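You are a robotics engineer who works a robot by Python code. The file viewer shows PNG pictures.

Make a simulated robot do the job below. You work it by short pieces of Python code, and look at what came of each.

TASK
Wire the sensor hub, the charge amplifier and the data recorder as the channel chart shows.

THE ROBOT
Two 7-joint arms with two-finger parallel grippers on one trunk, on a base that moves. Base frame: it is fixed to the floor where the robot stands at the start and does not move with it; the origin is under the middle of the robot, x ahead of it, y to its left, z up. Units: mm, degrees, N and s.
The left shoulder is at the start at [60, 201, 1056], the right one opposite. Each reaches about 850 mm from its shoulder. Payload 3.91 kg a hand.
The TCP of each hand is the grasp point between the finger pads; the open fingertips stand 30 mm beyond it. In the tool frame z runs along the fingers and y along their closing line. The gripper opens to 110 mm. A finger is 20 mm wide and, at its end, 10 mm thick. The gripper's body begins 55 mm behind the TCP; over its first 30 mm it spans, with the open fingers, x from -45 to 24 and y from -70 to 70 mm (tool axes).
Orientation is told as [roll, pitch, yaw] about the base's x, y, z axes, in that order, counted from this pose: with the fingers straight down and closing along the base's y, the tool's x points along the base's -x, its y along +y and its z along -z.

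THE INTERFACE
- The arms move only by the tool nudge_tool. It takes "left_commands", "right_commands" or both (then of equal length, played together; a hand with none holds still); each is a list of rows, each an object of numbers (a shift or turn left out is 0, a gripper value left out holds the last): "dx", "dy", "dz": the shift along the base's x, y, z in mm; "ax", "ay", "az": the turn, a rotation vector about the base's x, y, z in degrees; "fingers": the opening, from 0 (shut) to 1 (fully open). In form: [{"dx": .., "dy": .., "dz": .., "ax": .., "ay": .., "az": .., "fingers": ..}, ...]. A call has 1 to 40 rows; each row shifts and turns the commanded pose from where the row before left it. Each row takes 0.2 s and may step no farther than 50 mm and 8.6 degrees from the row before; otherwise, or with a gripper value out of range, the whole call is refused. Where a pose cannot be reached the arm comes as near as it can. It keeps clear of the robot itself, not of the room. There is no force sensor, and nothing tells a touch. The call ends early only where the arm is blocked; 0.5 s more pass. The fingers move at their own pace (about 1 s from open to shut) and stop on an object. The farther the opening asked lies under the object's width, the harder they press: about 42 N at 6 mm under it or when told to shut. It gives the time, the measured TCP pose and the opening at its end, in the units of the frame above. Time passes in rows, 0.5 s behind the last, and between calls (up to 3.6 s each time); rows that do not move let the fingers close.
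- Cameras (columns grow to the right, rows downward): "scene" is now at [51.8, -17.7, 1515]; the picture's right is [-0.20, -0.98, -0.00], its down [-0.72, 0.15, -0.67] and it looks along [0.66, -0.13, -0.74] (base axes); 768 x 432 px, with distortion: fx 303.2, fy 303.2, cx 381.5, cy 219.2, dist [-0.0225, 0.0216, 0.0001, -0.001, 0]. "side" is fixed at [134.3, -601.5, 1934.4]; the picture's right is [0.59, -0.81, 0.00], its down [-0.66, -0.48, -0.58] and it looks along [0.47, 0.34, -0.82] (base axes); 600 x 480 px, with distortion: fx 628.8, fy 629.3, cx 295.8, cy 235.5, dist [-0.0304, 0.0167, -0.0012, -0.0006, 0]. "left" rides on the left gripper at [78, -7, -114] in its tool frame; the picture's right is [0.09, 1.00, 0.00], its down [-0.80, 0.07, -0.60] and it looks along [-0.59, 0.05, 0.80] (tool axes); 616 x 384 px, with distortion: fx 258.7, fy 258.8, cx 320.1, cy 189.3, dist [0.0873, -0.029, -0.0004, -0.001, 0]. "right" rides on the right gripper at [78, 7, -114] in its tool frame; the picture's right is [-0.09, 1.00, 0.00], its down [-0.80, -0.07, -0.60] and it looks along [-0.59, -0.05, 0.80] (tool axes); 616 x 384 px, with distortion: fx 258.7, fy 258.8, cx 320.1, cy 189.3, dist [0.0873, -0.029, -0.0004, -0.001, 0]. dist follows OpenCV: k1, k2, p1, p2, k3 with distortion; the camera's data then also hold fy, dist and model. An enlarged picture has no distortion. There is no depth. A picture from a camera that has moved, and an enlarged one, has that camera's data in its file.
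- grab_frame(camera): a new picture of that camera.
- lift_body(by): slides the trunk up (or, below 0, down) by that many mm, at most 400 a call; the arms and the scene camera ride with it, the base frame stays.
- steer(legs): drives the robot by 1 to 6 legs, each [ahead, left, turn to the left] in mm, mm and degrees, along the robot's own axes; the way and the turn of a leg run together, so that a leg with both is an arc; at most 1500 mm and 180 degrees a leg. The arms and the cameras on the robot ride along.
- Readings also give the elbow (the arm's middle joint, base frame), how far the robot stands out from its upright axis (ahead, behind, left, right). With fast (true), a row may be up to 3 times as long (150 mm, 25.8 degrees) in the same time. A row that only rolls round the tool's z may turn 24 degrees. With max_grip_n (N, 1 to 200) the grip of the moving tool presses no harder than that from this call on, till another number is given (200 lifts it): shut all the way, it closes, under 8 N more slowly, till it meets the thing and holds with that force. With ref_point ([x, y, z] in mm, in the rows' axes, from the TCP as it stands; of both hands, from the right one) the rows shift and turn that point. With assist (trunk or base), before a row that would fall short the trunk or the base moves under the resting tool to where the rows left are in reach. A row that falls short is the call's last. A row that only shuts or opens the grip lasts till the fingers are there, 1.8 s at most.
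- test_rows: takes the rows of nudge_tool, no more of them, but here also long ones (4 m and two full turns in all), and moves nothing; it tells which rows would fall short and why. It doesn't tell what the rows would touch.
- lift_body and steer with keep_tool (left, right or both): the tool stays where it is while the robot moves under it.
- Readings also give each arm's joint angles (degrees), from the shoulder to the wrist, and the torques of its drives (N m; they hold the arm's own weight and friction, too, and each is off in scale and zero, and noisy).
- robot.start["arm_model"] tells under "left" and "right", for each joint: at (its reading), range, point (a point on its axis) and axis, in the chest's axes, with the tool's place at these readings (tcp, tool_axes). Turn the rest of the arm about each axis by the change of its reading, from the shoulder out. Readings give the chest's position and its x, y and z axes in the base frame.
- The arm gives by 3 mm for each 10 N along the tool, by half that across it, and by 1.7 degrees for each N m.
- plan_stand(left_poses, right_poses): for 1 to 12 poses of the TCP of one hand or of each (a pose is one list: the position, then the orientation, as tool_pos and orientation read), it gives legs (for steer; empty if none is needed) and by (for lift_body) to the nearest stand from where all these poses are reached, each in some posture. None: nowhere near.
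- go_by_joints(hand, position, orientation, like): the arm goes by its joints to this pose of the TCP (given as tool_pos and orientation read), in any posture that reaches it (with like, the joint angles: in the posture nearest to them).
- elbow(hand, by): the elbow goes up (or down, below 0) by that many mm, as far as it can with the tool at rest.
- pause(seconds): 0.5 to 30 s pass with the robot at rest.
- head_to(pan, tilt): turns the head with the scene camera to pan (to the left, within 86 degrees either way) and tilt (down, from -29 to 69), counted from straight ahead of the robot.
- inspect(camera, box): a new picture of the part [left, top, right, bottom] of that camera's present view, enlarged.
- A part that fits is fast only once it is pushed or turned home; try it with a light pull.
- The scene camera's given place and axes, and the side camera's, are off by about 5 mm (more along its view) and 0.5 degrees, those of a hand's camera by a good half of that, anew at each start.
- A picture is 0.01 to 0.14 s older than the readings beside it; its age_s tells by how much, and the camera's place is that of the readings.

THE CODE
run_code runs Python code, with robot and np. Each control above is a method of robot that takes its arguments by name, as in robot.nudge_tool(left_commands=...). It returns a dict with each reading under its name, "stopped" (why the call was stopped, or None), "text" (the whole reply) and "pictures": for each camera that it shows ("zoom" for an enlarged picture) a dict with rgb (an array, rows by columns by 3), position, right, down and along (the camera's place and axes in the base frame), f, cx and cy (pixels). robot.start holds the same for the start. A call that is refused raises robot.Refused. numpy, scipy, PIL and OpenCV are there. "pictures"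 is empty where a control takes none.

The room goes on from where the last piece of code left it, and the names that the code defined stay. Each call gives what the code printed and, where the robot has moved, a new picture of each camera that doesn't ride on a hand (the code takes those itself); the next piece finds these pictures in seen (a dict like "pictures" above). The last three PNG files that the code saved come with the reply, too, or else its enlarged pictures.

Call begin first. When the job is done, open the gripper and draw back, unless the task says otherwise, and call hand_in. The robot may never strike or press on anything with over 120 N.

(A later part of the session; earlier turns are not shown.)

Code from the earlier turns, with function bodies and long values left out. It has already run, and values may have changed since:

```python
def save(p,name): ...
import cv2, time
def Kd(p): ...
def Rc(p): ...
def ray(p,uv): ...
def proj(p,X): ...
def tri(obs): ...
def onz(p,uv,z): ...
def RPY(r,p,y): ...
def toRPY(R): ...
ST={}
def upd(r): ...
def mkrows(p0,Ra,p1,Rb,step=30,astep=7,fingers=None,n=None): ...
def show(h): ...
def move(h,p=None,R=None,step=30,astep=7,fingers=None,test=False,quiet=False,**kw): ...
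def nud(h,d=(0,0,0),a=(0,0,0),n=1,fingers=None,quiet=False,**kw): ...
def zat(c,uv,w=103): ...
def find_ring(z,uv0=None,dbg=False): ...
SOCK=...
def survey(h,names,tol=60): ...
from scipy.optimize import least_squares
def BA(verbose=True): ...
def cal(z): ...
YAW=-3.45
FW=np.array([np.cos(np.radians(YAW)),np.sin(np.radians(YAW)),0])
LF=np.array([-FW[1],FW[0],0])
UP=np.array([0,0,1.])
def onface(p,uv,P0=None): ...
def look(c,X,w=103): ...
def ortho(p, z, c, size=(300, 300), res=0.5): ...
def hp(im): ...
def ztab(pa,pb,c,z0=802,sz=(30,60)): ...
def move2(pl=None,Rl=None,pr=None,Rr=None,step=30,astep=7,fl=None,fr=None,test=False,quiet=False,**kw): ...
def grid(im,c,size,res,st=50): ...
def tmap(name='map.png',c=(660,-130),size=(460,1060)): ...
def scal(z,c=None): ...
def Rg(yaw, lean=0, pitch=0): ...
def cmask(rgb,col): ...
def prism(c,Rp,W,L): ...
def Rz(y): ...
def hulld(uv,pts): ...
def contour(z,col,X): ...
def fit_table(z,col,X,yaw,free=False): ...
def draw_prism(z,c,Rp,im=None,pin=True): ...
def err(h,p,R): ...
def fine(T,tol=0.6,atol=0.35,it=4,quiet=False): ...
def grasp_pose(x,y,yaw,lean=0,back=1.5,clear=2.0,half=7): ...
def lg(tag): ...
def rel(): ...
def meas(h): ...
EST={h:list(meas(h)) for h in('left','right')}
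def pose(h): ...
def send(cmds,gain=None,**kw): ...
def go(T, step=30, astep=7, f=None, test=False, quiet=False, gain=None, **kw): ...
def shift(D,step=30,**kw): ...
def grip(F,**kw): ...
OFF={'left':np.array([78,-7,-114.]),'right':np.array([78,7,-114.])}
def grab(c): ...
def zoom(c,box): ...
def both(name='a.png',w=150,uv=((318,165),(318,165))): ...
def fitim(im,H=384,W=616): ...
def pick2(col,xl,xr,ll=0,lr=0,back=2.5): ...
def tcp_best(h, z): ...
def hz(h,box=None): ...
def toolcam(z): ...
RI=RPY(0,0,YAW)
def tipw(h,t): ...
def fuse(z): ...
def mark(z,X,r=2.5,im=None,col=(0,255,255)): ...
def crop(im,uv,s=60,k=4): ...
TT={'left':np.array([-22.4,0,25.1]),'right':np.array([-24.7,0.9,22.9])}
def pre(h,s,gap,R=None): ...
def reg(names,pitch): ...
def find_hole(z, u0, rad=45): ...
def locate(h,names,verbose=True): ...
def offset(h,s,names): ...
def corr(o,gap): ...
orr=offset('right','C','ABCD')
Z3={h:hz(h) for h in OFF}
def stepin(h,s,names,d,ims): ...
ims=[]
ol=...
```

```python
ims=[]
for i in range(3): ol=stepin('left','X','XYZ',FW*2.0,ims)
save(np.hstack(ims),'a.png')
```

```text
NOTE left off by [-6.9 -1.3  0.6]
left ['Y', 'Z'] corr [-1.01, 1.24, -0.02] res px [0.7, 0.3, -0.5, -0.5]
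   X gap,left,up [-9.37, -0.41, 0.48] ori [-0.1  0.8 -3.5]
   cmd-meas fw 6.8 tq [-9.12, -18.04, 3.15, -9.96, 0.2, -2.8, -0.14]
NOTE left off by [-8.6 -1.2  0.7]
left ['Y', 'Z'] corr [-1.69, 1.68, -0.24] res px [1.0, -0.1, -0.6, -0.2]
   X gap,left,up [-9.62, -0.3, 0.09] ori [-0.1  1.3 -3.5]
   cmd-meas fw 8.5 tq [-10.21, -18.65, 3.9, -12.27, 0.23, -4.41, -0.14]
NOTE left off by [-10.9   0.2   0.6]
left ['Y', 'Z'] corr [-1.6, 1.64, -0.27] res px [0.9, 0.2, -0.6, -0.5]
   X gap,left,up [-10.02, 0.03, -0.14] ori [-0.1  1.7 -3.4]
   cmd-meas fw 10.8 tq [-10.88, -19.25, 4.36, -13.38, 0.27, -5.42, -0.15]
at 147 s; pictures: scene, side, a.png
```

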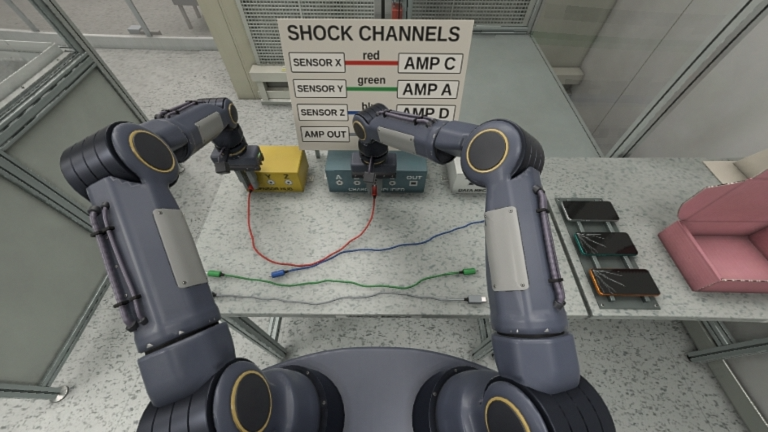

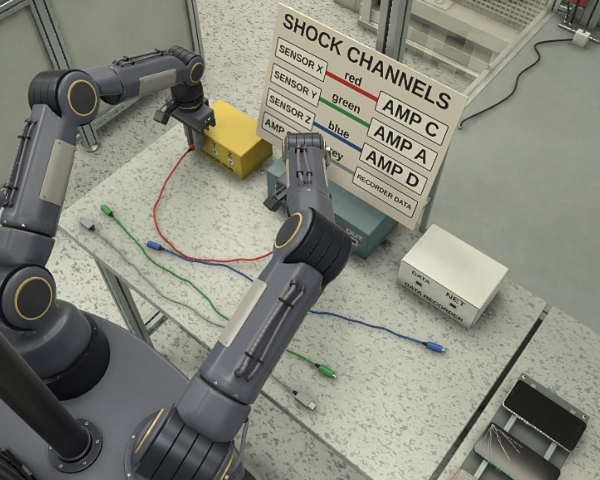

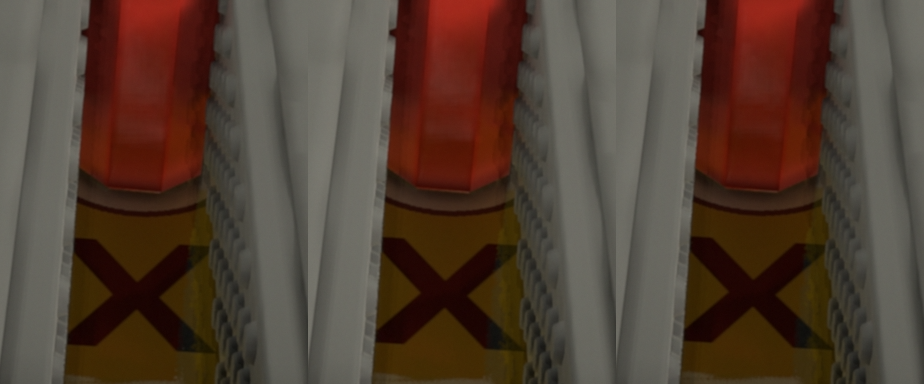

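```python
ims=[]
ol=stepin('left','X','XYZ',-FW*9.5,ims)
ol=stepin('left','X','XYZ',-FW*2.0,ims)
save(np.hstack(ims),'a.png')
```

```text
left ['Y', 'Z'] corr [-0.67, 1.05, -0.06] res px [0.5, 0.5, -0.3, -0.6]
   X gap,left,up [-9.86, -0.22, 0.14] ori [-0.1  0.3 -3.5]
   cmd-meas fw 1.4 tq [-8.11, -18.99, 2.29, -7.74, 0.13, -1.34, -0.15]
left ['Y', 'Z'] corr [0.12, 1.1, -0.14] res px [0.3, 0.5, -0.1, -0.5]
   X gap,left,up [-9.11, -0.34, 0.04] ori [-0.1 -0.1 -3.5]
   cmd-meas fw -0.3 tq [-7.45, -19.45, 1.81, -5.92, 0.14, 0.48, -0.17]
at 149 s; pictures: scene, side, a.png
```

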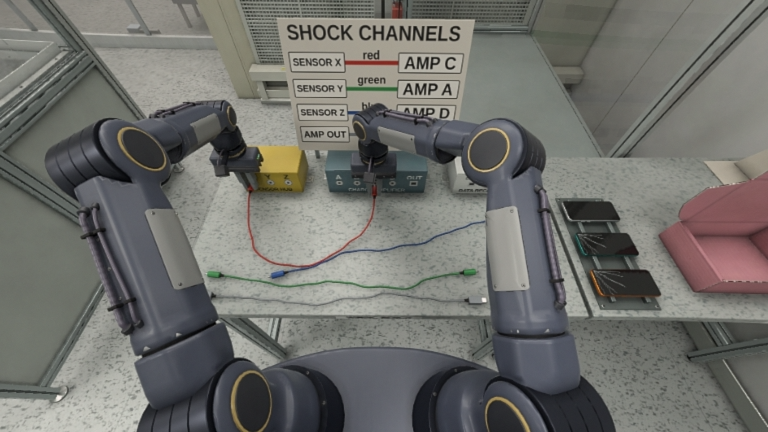

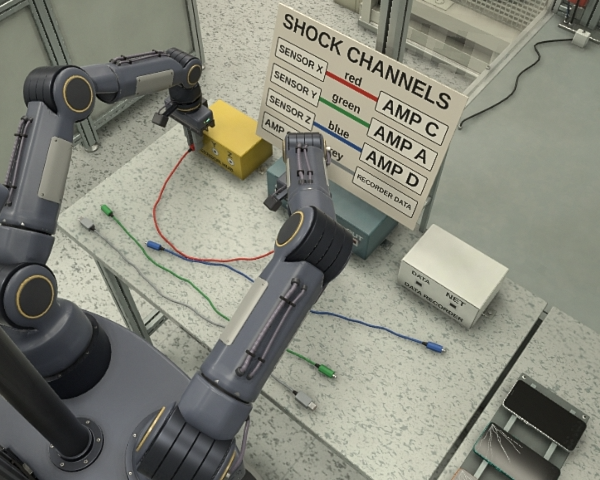

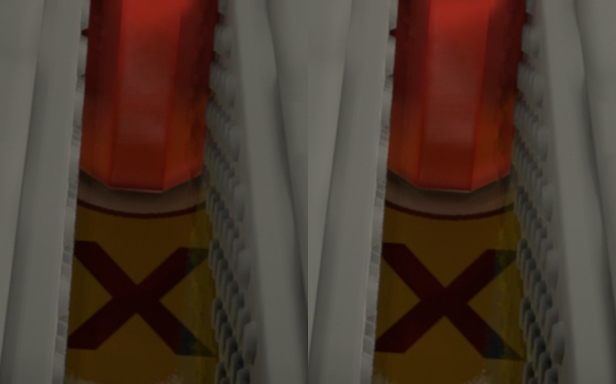

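```python
shift({'left':FW*6},step=2,quiet=True,gain=0); shift({'left':-FW*4.5},step=2,quiet=True,gain=0); show('left'); print(ST['left_joint torques'])
grip({'left':0.27})
shift({'left':UP*25-FW*3},step=8); 
z1=look('left',SOCK['X']-FW*10,130)
shift({'left':UP*30-FW*30},step=15)
# side view pose
def view_pose(target,az,el,dist,ang=24,h='left'):
    # camera sees target from azimuth az (heading of the line of sight), el degrees down; target lies ang degrees off the fingers' direction
    R=RPY(0,-(90-el-ang),az); v=np.array([np.cos(np.radians(el))*np.cos(np.radians(az)),np.cos(np.radians(el))*np.sin(np.radians(az)),-np.sin(np.radians(el))])
    return np.array(target)-v*dist-R@OFF[h],R
V=view_pose(SOCK['C']-FW*5,-72,28,300,ang=26); print(V[0],toRPY(V[1]))
go({'left':V},test=True)
save(z1,'a.png')
```

```text
NOTE left off by [-5.4 -0.3  0.8]
left pos [827.9, 204.7, 871.7] ori [-0.2, 0.2, -3.5] w 12.5 q [15.4, 54.9, 1.7, 57.3, -23.1, 64.5, -5.2] elb [546.0, 196.5, 1213.4]
[-7.74, -19.2, 2.29, -6.74, 0.21, -0.18, -0.14]
{'left': 29.3}
left pos [825.5, 204.0, 896.1] ori [-0.1, 0.2, -3.5] w 29.3 q [14.7, 52.3, 1.8, 57.9, -22.8, 66.6, -5.2] elb [536.3, 193.9, 1226.4]
left pos [796.0, 205.4, 926.2] ori [-0.1, 0.1, -3.5] w 29.3 q [14.4, 44.8, 1.6, 66.7, -22.7, 65.5, -4.4] elb [508.9, 201.8, 1260.7]
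[782.6  -8.7 940.6] [  0. -36. -72.]
every row is in reach
at 155 s; pictures: scene, side, a.png
```

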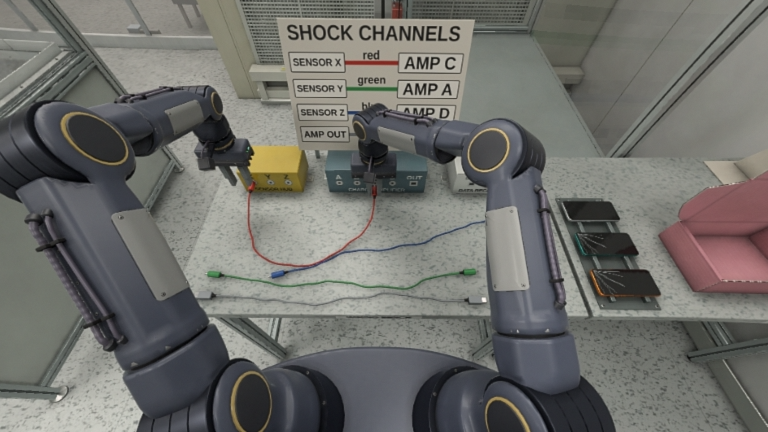

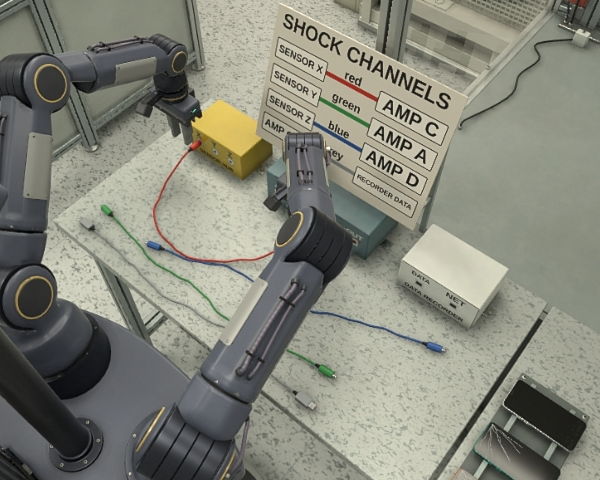

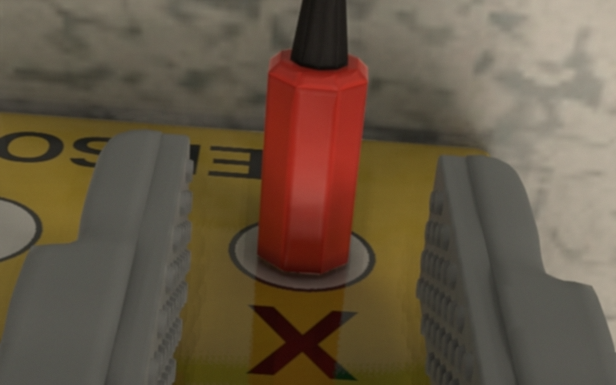

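```python
V=view_pose(SOCK['C']-FW*5,-70,25,310,ang=19); print(V[0],toRPY(V[1]))
go({'left':([745,120,960],RPY(0,-20,-35))}); go({'left':V},step=20)
def side(h,o,s,name='a.png'):
    # o: observing hand
    zo=fuse(look(o,SOCK[s]-FW*12)); zh=hz(h)
    save(np.vstack([np.hstack([grab(o)['rgb'],fitim(zh['rgb'])]),cv2.resize(fitim(zo['rgb']),None,fx=2,fy=2,interpolation=cv2.INTER_CUBIC)]),name); return zo,zh
orr=offset('right','C','ABCD')
zo,zh=side('right','left','C')
```

```text
[774.7  -0.6 954. ] [ -0. -46. -70.]
left pos [744.8, 120.1, 960.2] ori [0.4, -20.2, -35.2] w 29.3 q [20.5, 27.5, 14.8, 96.8, -21.0, 39.4, -29.0] elb [427.5, 221.0, 1319.8]
left pos [773.2, -1.2, 954.6] ori [0.1, -46.2, -69.9] w 29.3 q [38.0, 46.3, 44.9, 91.2, -9.9, 37.2, -70.4] elb [475.1, 285.2, 1220.9]
right ['A', 'B', 'D'] corr [-0.85, -0.3, -1.47] res px [0.1, 2.4, -0.1, 0.0, -0.0, -2.9]
   C gap,left,up [7.04, 0.07, -0.43] ori [ 0.1  0.2 -3.6]
at 158 s; pictures: scene, side, a.png
```

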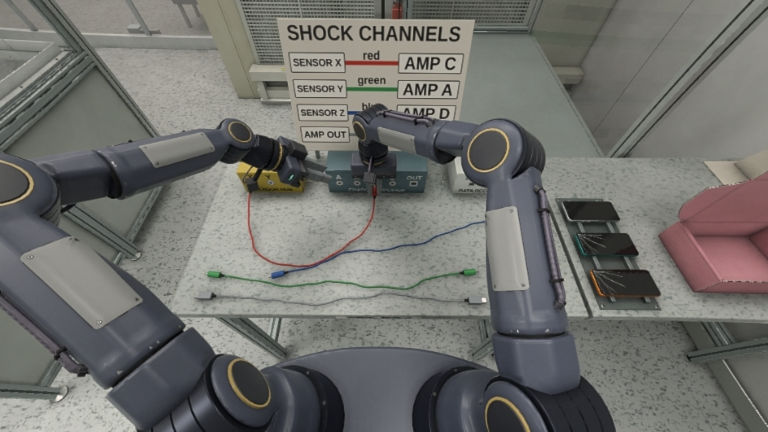

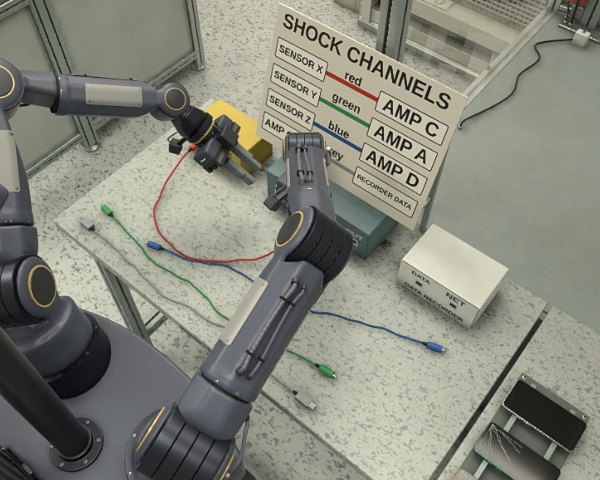

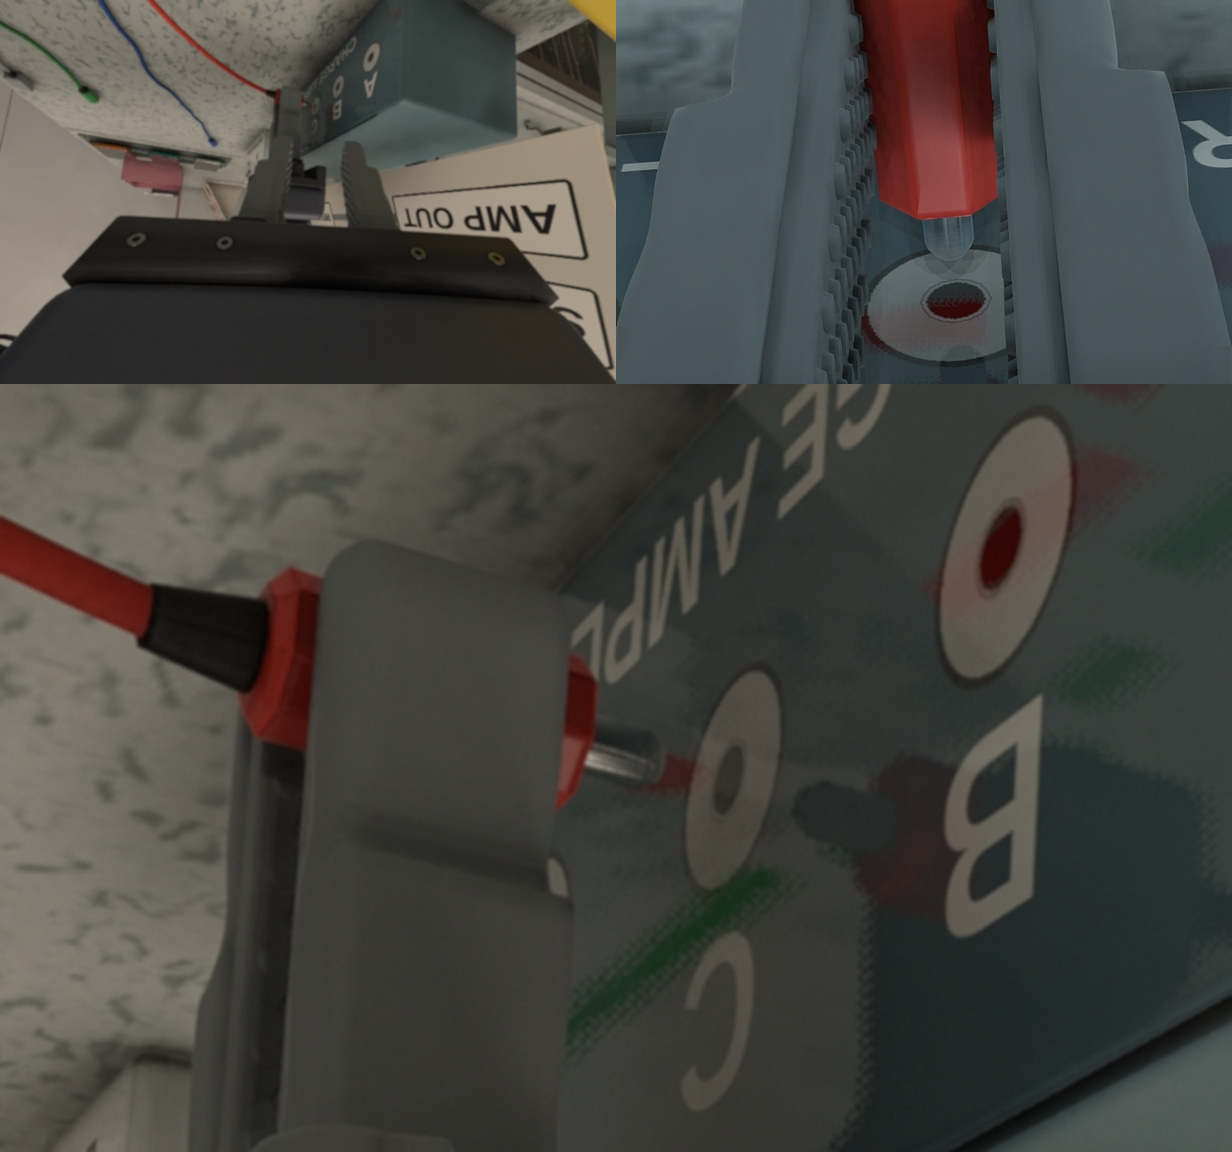

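```python
def anchor(z,uv,X):
    o,v=ray(z,uv); q=dict(z); d=(X-o)-v*((X-o)@v); q['position']=o+d; return q
def reloff(s,z1,h1,p1,z2,h2,p2,r=2.5):
    X,e=tri([(anchor(z1,h1,SOCK[s]),p1),(anchor(z2,h2,SOCK[s]),p2)]); d=X-SOCK[s]; o=np.array([-(d@FW)-r,d@LF,d[2]]); print('two-view gap,left,up',np.round(o,2).tolist(),e); return o
o=reloff('C',zh,(340.5,301),(331.5,236),zo,(365.5,198.5),(321.5,187))
print(ST['right_joint torques'])
ims=[];ims2=[]
orr=stepin('right','C','ABCD',corr((o+orr)/2,1.5),ims); ims2.append(look('left',SOCK['C'])['rgb'][:384,154:462])
orr=stepin('right','C','ABCD',corr(orr,-1.5),ims); ims2.append(look('left',SOCK['C'])['rgb'][:384,154:462])
orr=stepin('right','C','ABCD',FW*2.5,ims); ims2.append(look('left',SOCK['C'])['rgb'][:384,154:462])
save(np.vstack([np.hstack(ims),np.hstack(ims2)]),'a.png')
```

```text
two-view gap,left,up [6.65, -0.25, -0.02] [0.12, 0.12]
[-7.86, -15.13, 3.44, -3.95, 0.01, 0.17, 0.04]
right ['A', 'B', 'D'] corr [-1.32, -0.23, -1.5] res px [0.0, 2.7, 0.1, 0.0, -0.2, -3.3]
   C gap,left,up [1.37, 0.4, -0.42] ori [ 0.1  0.2 -3.6]
   cmd-meas fw 1.0 tq [-7.64, -15.07, 3.44, -4.12, 0.04, 0.18, 0.03]
right ['A', 'B', 'D'] corr [-1.36, -0.38, -0.61] res px [0.1, 1.9, 0.1, -0.2, -0.3, -2.1]
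   C gap,left,up [-1.23, 0.06, -0.12] ori [-0.   0.4 -3.4]
   cmd-meas fw 1.1 tq [-8.2, -16.46, 3.67, -5.88, -0.17, -0.35, -0.02]
right ['A', 'B', 'D'] corr [-1.78, -0.09, -0.33] res px [0.3, 2.3, -0.1, -0.1, -0.4, -2.7]
   C gap,left,up [-3.03, 0.17, -0.37] ori [ 0.   0.7 -3.4]
   cmd-meas fw 1.3 tq [-7.97, -17.04, 3.17, -6.79, -0.47, -1.14, 0.02]
at 162 s; pictures: scene, side, a.png
```

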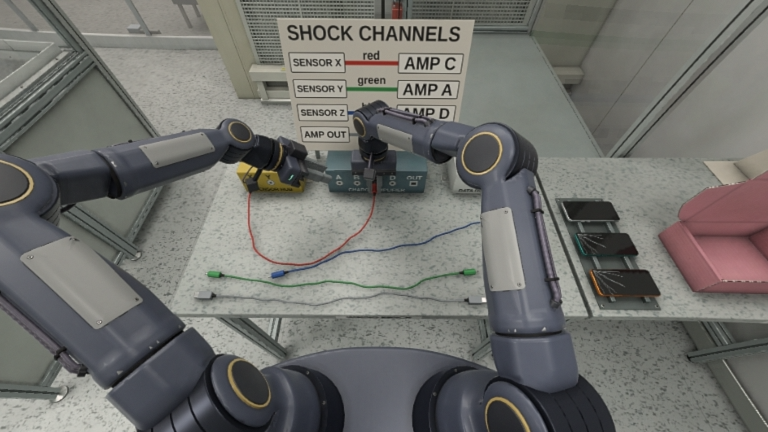

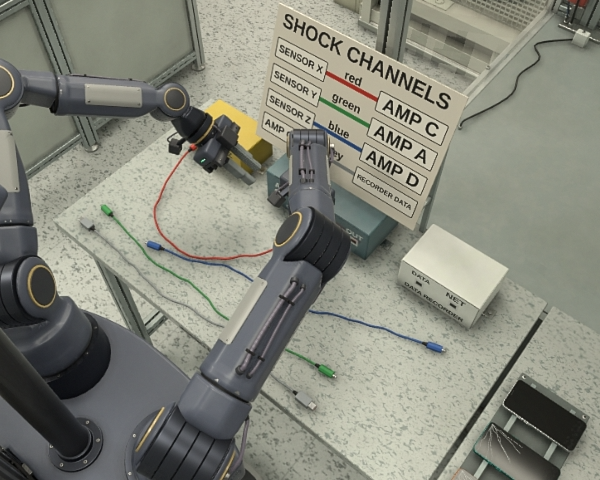

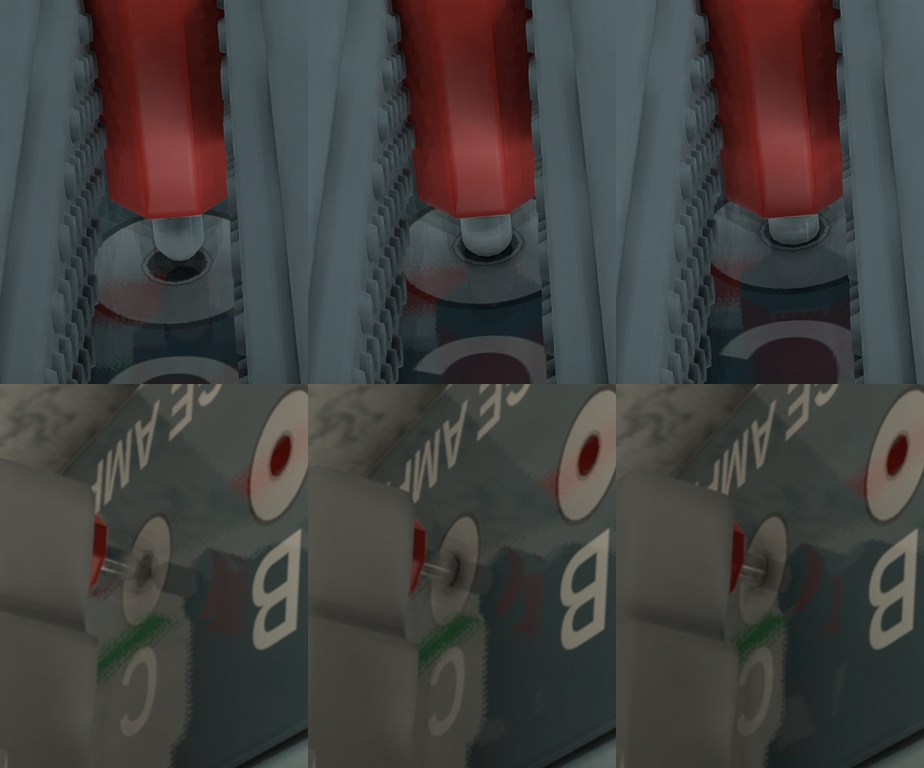

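```python
ims=[];ims2=[]
for i in range(5):
    orr=stepin('right','C','ABCD',FW*3,ims); ims2.append(look('left',SOCK['C'])['rgb'][:384,154:462])
    if abs(ST['right_joint torques'][5])>5.5: break
save(np.vstack([np.hstack(ims),np.hstack(ims2)]),'a.png')
```

```text
right ['A', 'B', 'D'] corr [-1.14, -0.71, -0.92] res px [-0.1, 2.7, 0.2, -0.1, -0.4, -3.1]
   C gap,left,up [-5.05, -0.37, -0.03] ori [-0.1  0.7 -3.4]
   cmd-meas fw 2.9 tq [-7.85, -17.63, 3.2, -7.41, -0.69, -1.89, 0.01]
NOTE right off by [-3.9  0.1 -0.8]
right ['A', 'B', 'D'] corr [-2.36, -0.01, -1.05] res px [0.3, 2.3, -0.1, -0.1, -0.3, -2.8]
   C gap,left,up [-5.85, -0.02, -0.05] ori [-0.   1.  -3.6]
   cmd-meas fw 4.0 tq [-7.32, -18.22, 3.24, -8.86, -0.99, -2.78, -0.02]
NOTE right off by [-4.4  0.9 -0.8]
right ['A', 'B', 'D'] corr [-1.45, -0.49, -1.42] res px [0.1, 2.0, -0.2, -0.3, -0.1, -2.2]
   C gap,left,up [-9.64, 0.04, -0.17] ori [ 0.   0.9 -3.6]
   cmd-meas fw 4.4 tq [-7.81, -18.2, 2.98, -7.92, -0.75, -2.21, -0.02]
NOTE right off by [-5.6  0.5 -1.1]
right ['A', 'B', 'D'] corr [-2.32, -0.49, -0.63] res px [0.4, 2.9, -0.1, -0.2, -0.4, -3.3]
   C gap,left,up [-10.13, -0.1, -0.15] ori [-0.2  1.3 -3.4]
   cmd-meas fw 5.7 tq [-7.04, -18.66, 2.63, -10.6, -1.39, -4.5, -0.02]
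NOTE right off by [-8.4  0.8 -0.9]
right ['A', 'B', 'D'] corr [-3.22, -0.44, -1.06] res px [0.2, 2.0, 0.1, -0.5, -0.4, -2.2]
   C gap,left,up [-10.06, -0.13, -0.29] ori [-0.3  1.8 -3.3]
   cmd-meas fw 8.4 tq [-6.06, -20.11, 2.26, -13.34, -2.03, -6.63, -0.05]
at 168 s; pictures: scene, side, a.png
```

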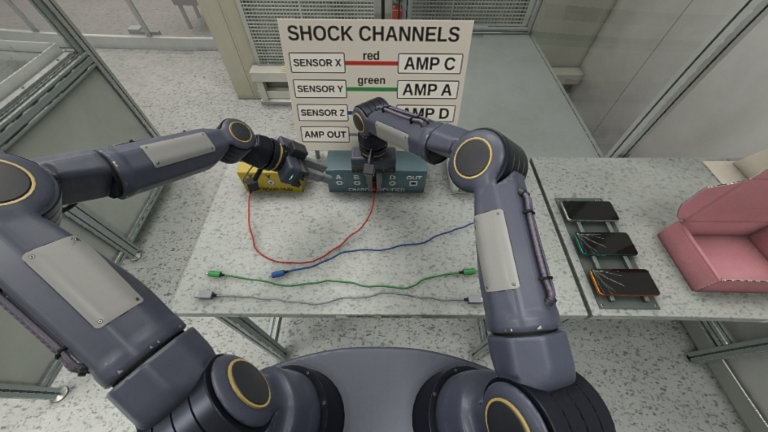

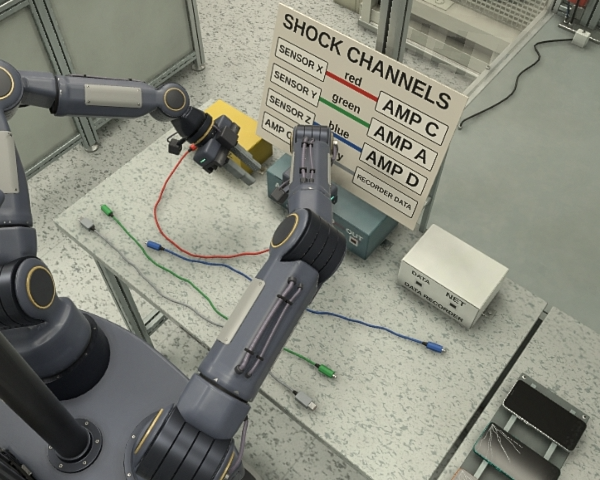

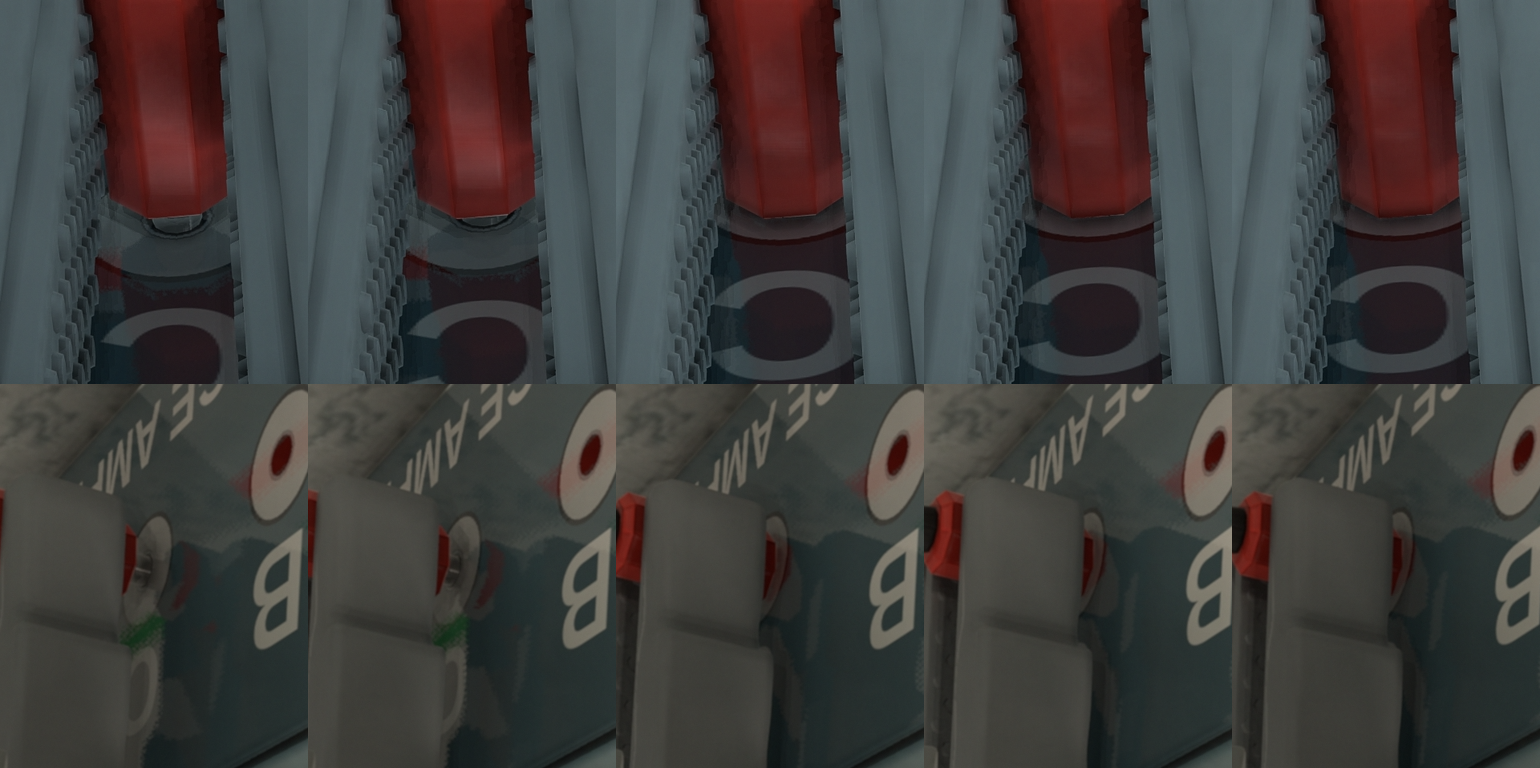

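```python
def tq(h): return ST[h+'_joint torques'][5]
def finish(h,s,names,t0):
    # unload to a light pull, check, press again, unload, let go
    ims=[]
    lag=float((pose(h)[0]-meas(h)[0])@FW)
    shift({h:-FW*(lag-0.5)},step=2,quiet=True,gain=0); upd(robot.pause(seconds=.5))
    for i in range(5):
        if tq(h)-t0>0.35: break
        shift({h:-FW*1.0},quiet=True,gain=0); upd(robot.pause(seconds=.5))
    o=offset(h,s,names); print('pull torque',round(tq(h)-t0,2)); ims.append(hz(h)['rgb'][:384,154:462])
    shift({h:FW*7},step=2,quiet=True,gain=0); print('press',round(tq(h)-t0,2)); shift({h:-FW*5.5},step=2,quiet=True,gain=0); print('rest',round(tq(h)-t0,2))
    grip({h:0.27 if ST[h+'_width']<15 else 0.33})
    EST[h]=list(meas(h))
    shift({h:UP*25-FW*3},step=8,quiet=True)
    ims.append(look(h,SOCK[s]-FW*10,130)['rgb'][:384]); shift({h:UP*35-FW*30},step=15,quiet=True)
    return np.hstack([fitim(i,384,i.shape[1]) for i in ims])
save(finish('right','C','ABCD',0.17),'a.png')
go({'left':([720,130,1000],RPY(0,-20,-30)),'right':([720,-300,1000],RI)},quiet=True)
def park(): go({'left':([640,330,1000],RPY(0,0,YAW+20)),'right':([640,-600,1000],RPY(0,0,YAW-20))},quiet=True)
park(); tmap()
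```

```text
right ['A', 'B', 'D'] corr [-1.3, -0.62, -0.69] res px [0.2, 2.5, -0.1, -0.2, -0.3, -2.8]
   C gap,left,up [-9.7, -0.29, -0.39] ori [ 0.1  0.1 -3.4]
pull torque 0.98
NOTE right off by [-4.9  0.6 -1.2]
press -3.81
rest -0.3
{'right': 29.3}
at 183 s; pictures: scene, side, a.png, map.png
```

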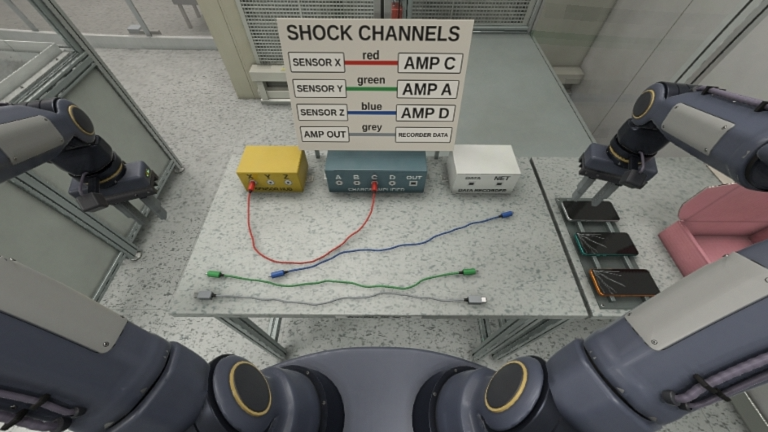

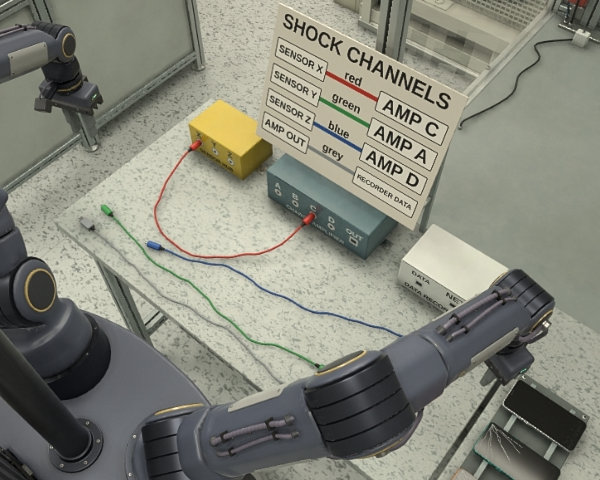

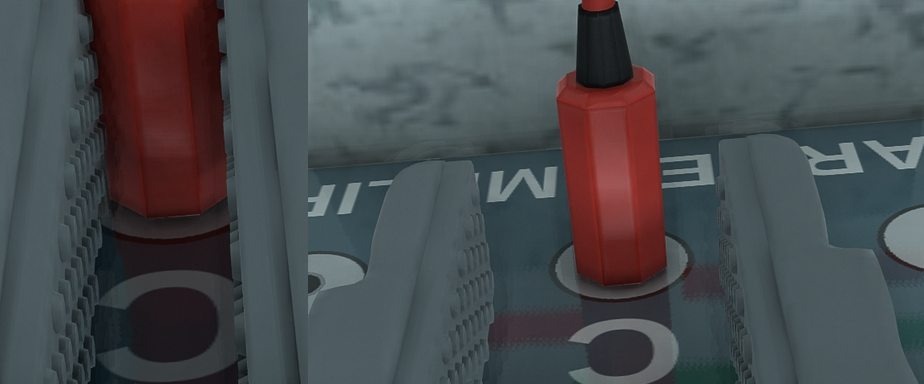

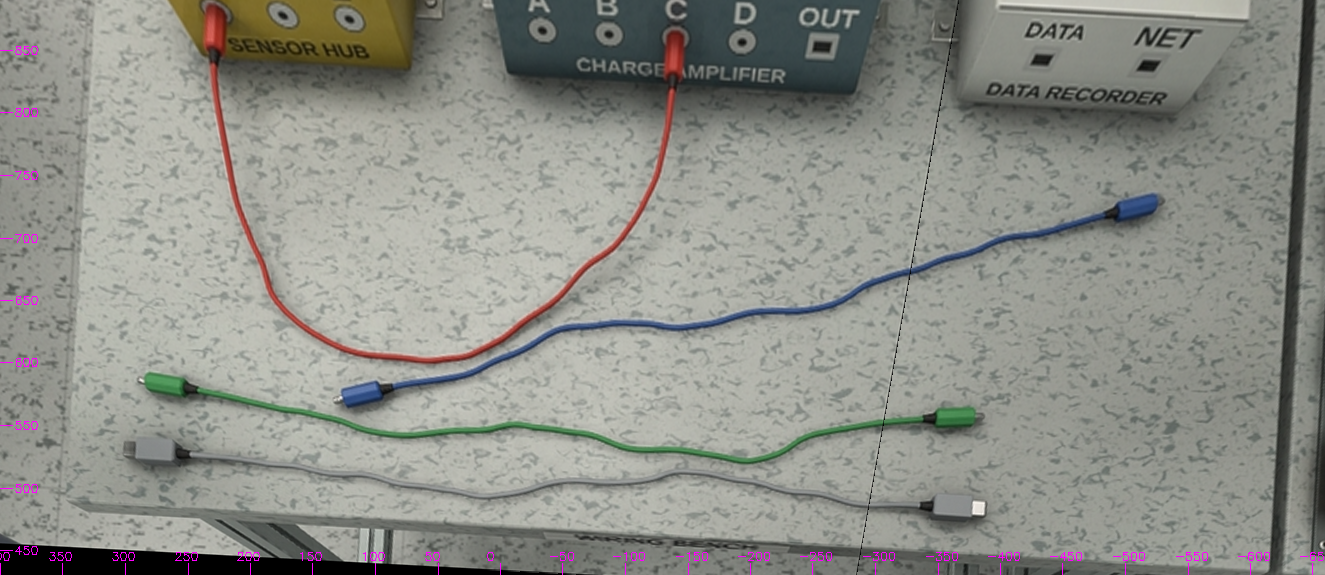

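```python
def hover2(col,l,r,z=868,f=0.2):
    T={'left':([l[0],l[1],950],Rg(l[2])),'right':([r[0],r[1],950],Rg(r[2]))}
    go(T,test=True); go(T,f={'left':f,'right':f},quiet=True)
    go({'left':([l[0],l[1],z],None),'right':([r[0],r[1],z],None)},step=15)
    zl=look('left',[l[0],l[1],808],130); zr=look('right',[r[0],r[1],808],130)
    xl,e1=fit_table(zl,col,[l[0],l[1],808],l[2]); xr,e2=fit_table(zr,col,[r[0],r[1],808],r[2]); print(xl,e1,xr,e2)
    save(np.vstack([np.hstack([grab('left')['rgb'],grab('right')['rgb']]),np.hstack([fitim(draw_prism(z,np.array([x[0],x[1],808]),Rz(x[2]))) for z,x in[(zl,xl),(zr,xr)]])]),'a.png')
    return xl,xr
xl,xr=hover2('blue',[574,109,101],[723,-507,-75])
```

```text
every row is in reach
left pos [574.3, 110.1, 867.1] ori [-0.1, -0.4, 101.2] w 22.3 q [3.0, 25.6, -5.8, 124.5, -35.1, 31.7, 126.8] elb [421.2, 177.0, 1342.6]
right pos [724.0, -507.3, 868.5] ori [-0.3, 0.0, -74.6] w 22.1 q [19.9, 45.7, 6.9, 76.9, -29.9, 56.1, 72.8] elb [466.3, -498.4, 1251.9]
[573.2 107.7 101.6] 2.3511840495899605 [ 722.7 -506.1  -76.9] 1.6164626403447642
at 188 s; pictures: scene, side, a.png
```

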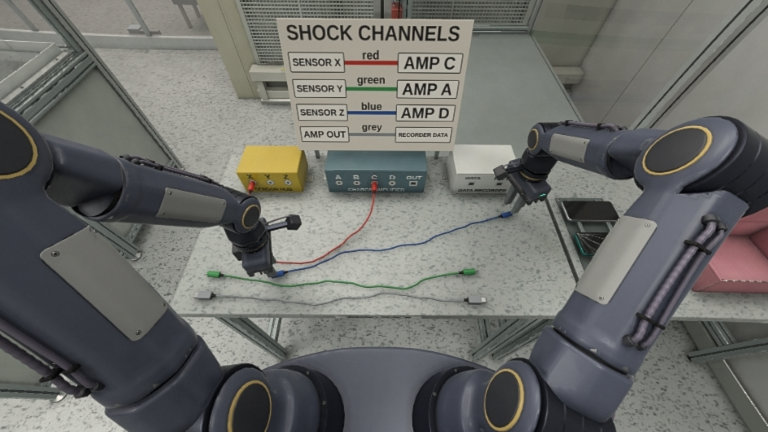

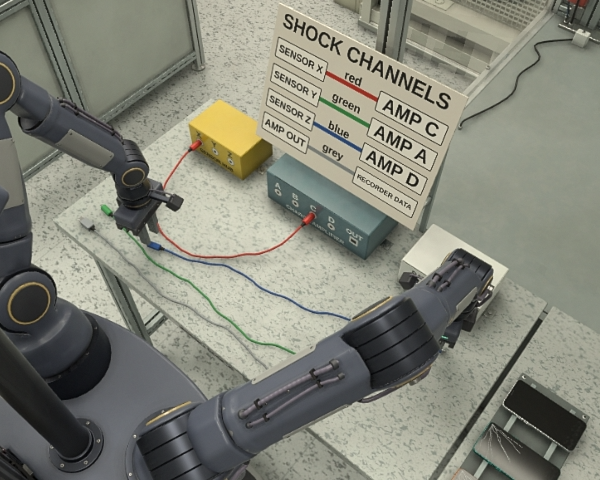

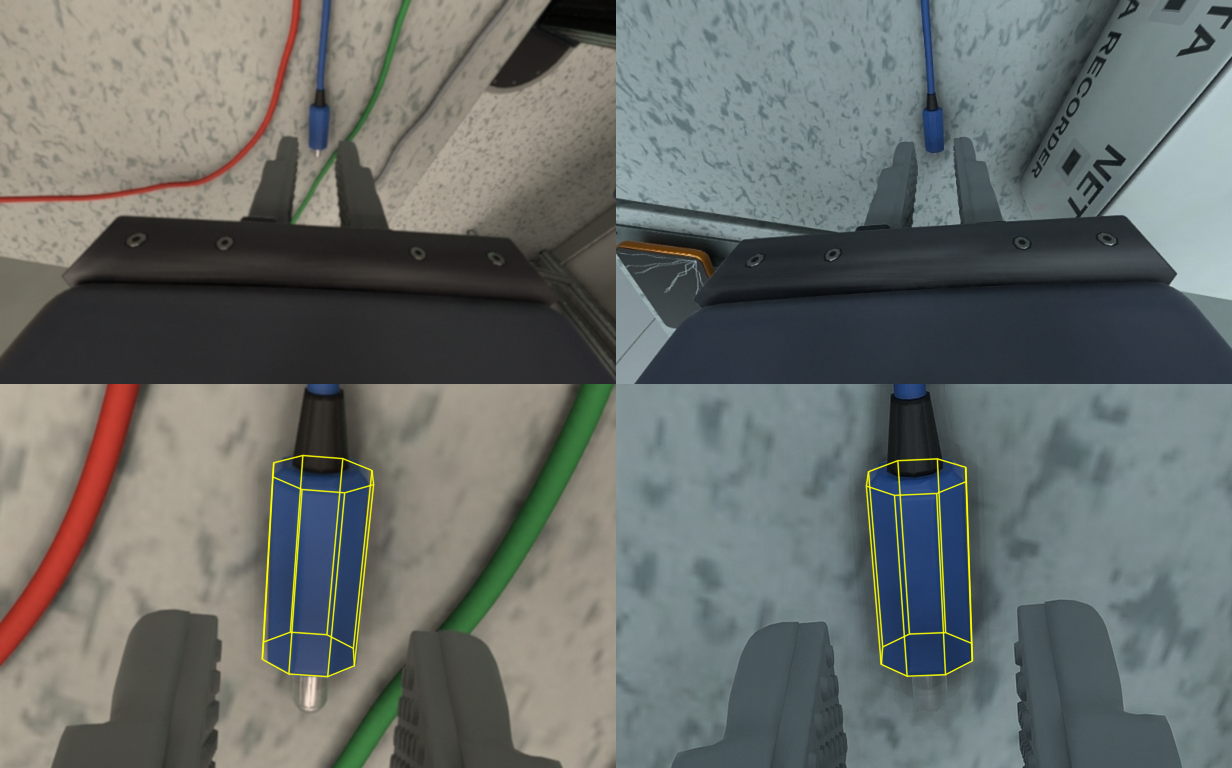

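```python
_=pick2('blue',xl,xr,ll=0,lr=3,back=2.5)
print(ST['left_joint torques'],ST['right_joint torques'])
```

```text
left [573.2 107.7 101.6] -> [572.7 109.8 102.1] 2.31
right [ 722.7 -506.1  -76.9] -> [ 722.9 -505.6  -76.2] 1.38
left pos [572.2, 106.7, 832.8] ori [0.1, 0.0, 101.8] w 22.4 q [2.0, 32.1, -9.1, 124.7, -37.9, 24.8, 130.2] elb [455.4, 170.6, 1323.9]
right pos [719.9, -503.4, 833.9] ori [2.8, -1.0, -76.6] w 22.1 q [20.3, 47.3, 5.1, 81.4, -31.1, 46.5, 76.1] elb [471.1, -500.3, 1241.5]
[-4.08, -11.19, 0.89, -3.89, -0.02, 0.14, -0.2] [-6.12, -13.14, 2.66, -3.92, -0.01, 0.02, -0.01]
at 190 s; pictures: scene, side, a.png
```

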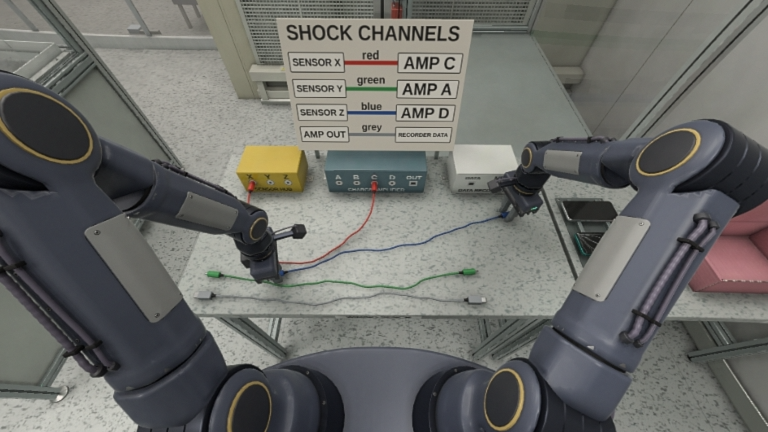

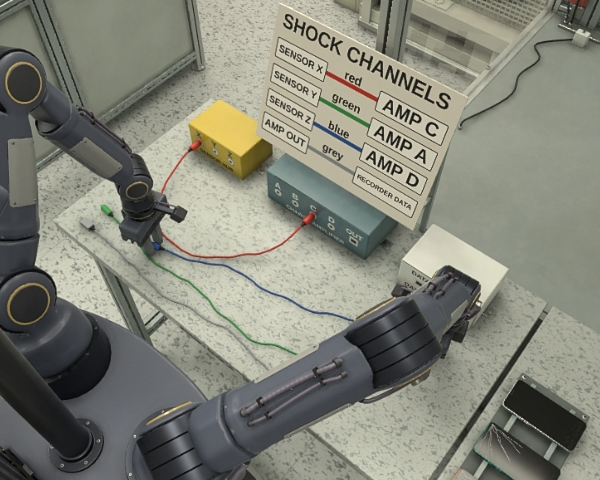

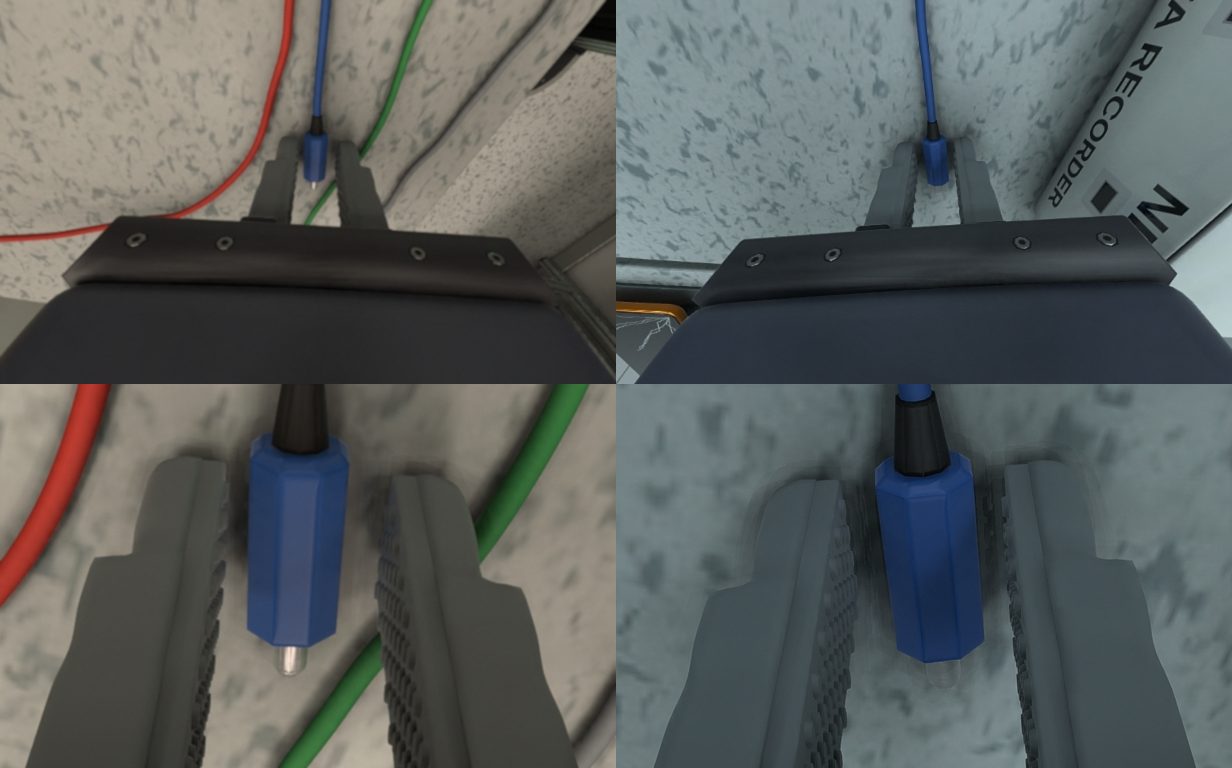

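```python
HB0=[266,140,370,205]
grip({'left':0,'right':0})
Z0={h:hz(h,HB0) for h in OFF}
for h in OFF: print(h,Z0[h]['tcp'],meas(h)[0],pose(h)[0],toRPY(meas(h)[1]))
shift({'left':(0,-3,25),'right':(-8,5,25)},step=8,quiet=True)
go({'left':([580,100,960],Rg(90)),'right':([690,-470,960],Rg(-70))},step=15)
go({'left':([660,100,1050],Rg(45)),'right':([690,-330,1050],Rg(-40))},step=20)
T={'left':([770,108,1075],RI),'right':([752,-186,1075],RI)}
go(T,test=True); go(T,step=20); upd(robot.pause(seconds=1))
Z2={h:hz(h,HB0) for h in OFF}
save(np.vstack([np.hstack([fitim(Z[h]['rgb']) for h in OFF]) for Z in(Z0,Z2)]),'a.png')
```

```text
{'left': 12.3, 'right': 12.2}
left [572.  107.2 833.4] [572.  106.9 832.6] [573.1 106.7 832.7] [  0.1   0.  101.8]
right [ 719.6 -502.9  832.8] [ 719.8 -502.9  833.5] [ 720.7 -503.3  833.3] [  2.7  -0.9 -76.6]
left pos [580.2, 100.6, 961.3] ori [0.3, 0.1, 90.1] w 12.3 q [0.7, 12.9, 0.4, 119.6, -26.4, 50.7, 110.5] elb [350.4, 186.6, 1366.5]
right pos [689.3, -472.0, 961.3] ori [0.0, -0.1, -69.9] w 12.2 q [16.1, 31.8, 9.9, 85.8, -28.4, 62.8, 72.1] elb [408.6, -480.6, 1309.0]
left pos [659.5, 101.7, 1049.9] ori [-0.1, 0.0, 45.0] w 12.3 q [2.9, 16.8, 7.8, 95.8, -23.6, 70.6, 61.5] elb [373.7, 184.4, 1357.4]
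right pos [688.6, -330.9, 1049.7] ori [-0.1, 0.1, -40.0] w 12.2 q [1.3, 29.1, 18.5, 84.3, -29.2, 75.7, 61.3] elb [403.4, -438.9, 1331.4]
every row is in reach
left pos [769.4, 109.6, 1074.7] ori [-0.3, 0.0, -3.2] w 12.3 q [7.7, 34.0, 17.2, 66.0, -29.4, 84.4, 10.7] elb [466.1, 188.5, 1309.1]
right pos [749.9, -184.1, 1073.6] ori [0.1, 0.1, -3.4] w 12.2 q [-13.3, 48.4, 26.1, 58.8, -35.8, 88.7, 38.1] elb [487.8, -363.6, 1286.5]
at 201 s; pictures: scene, side, a.png
```

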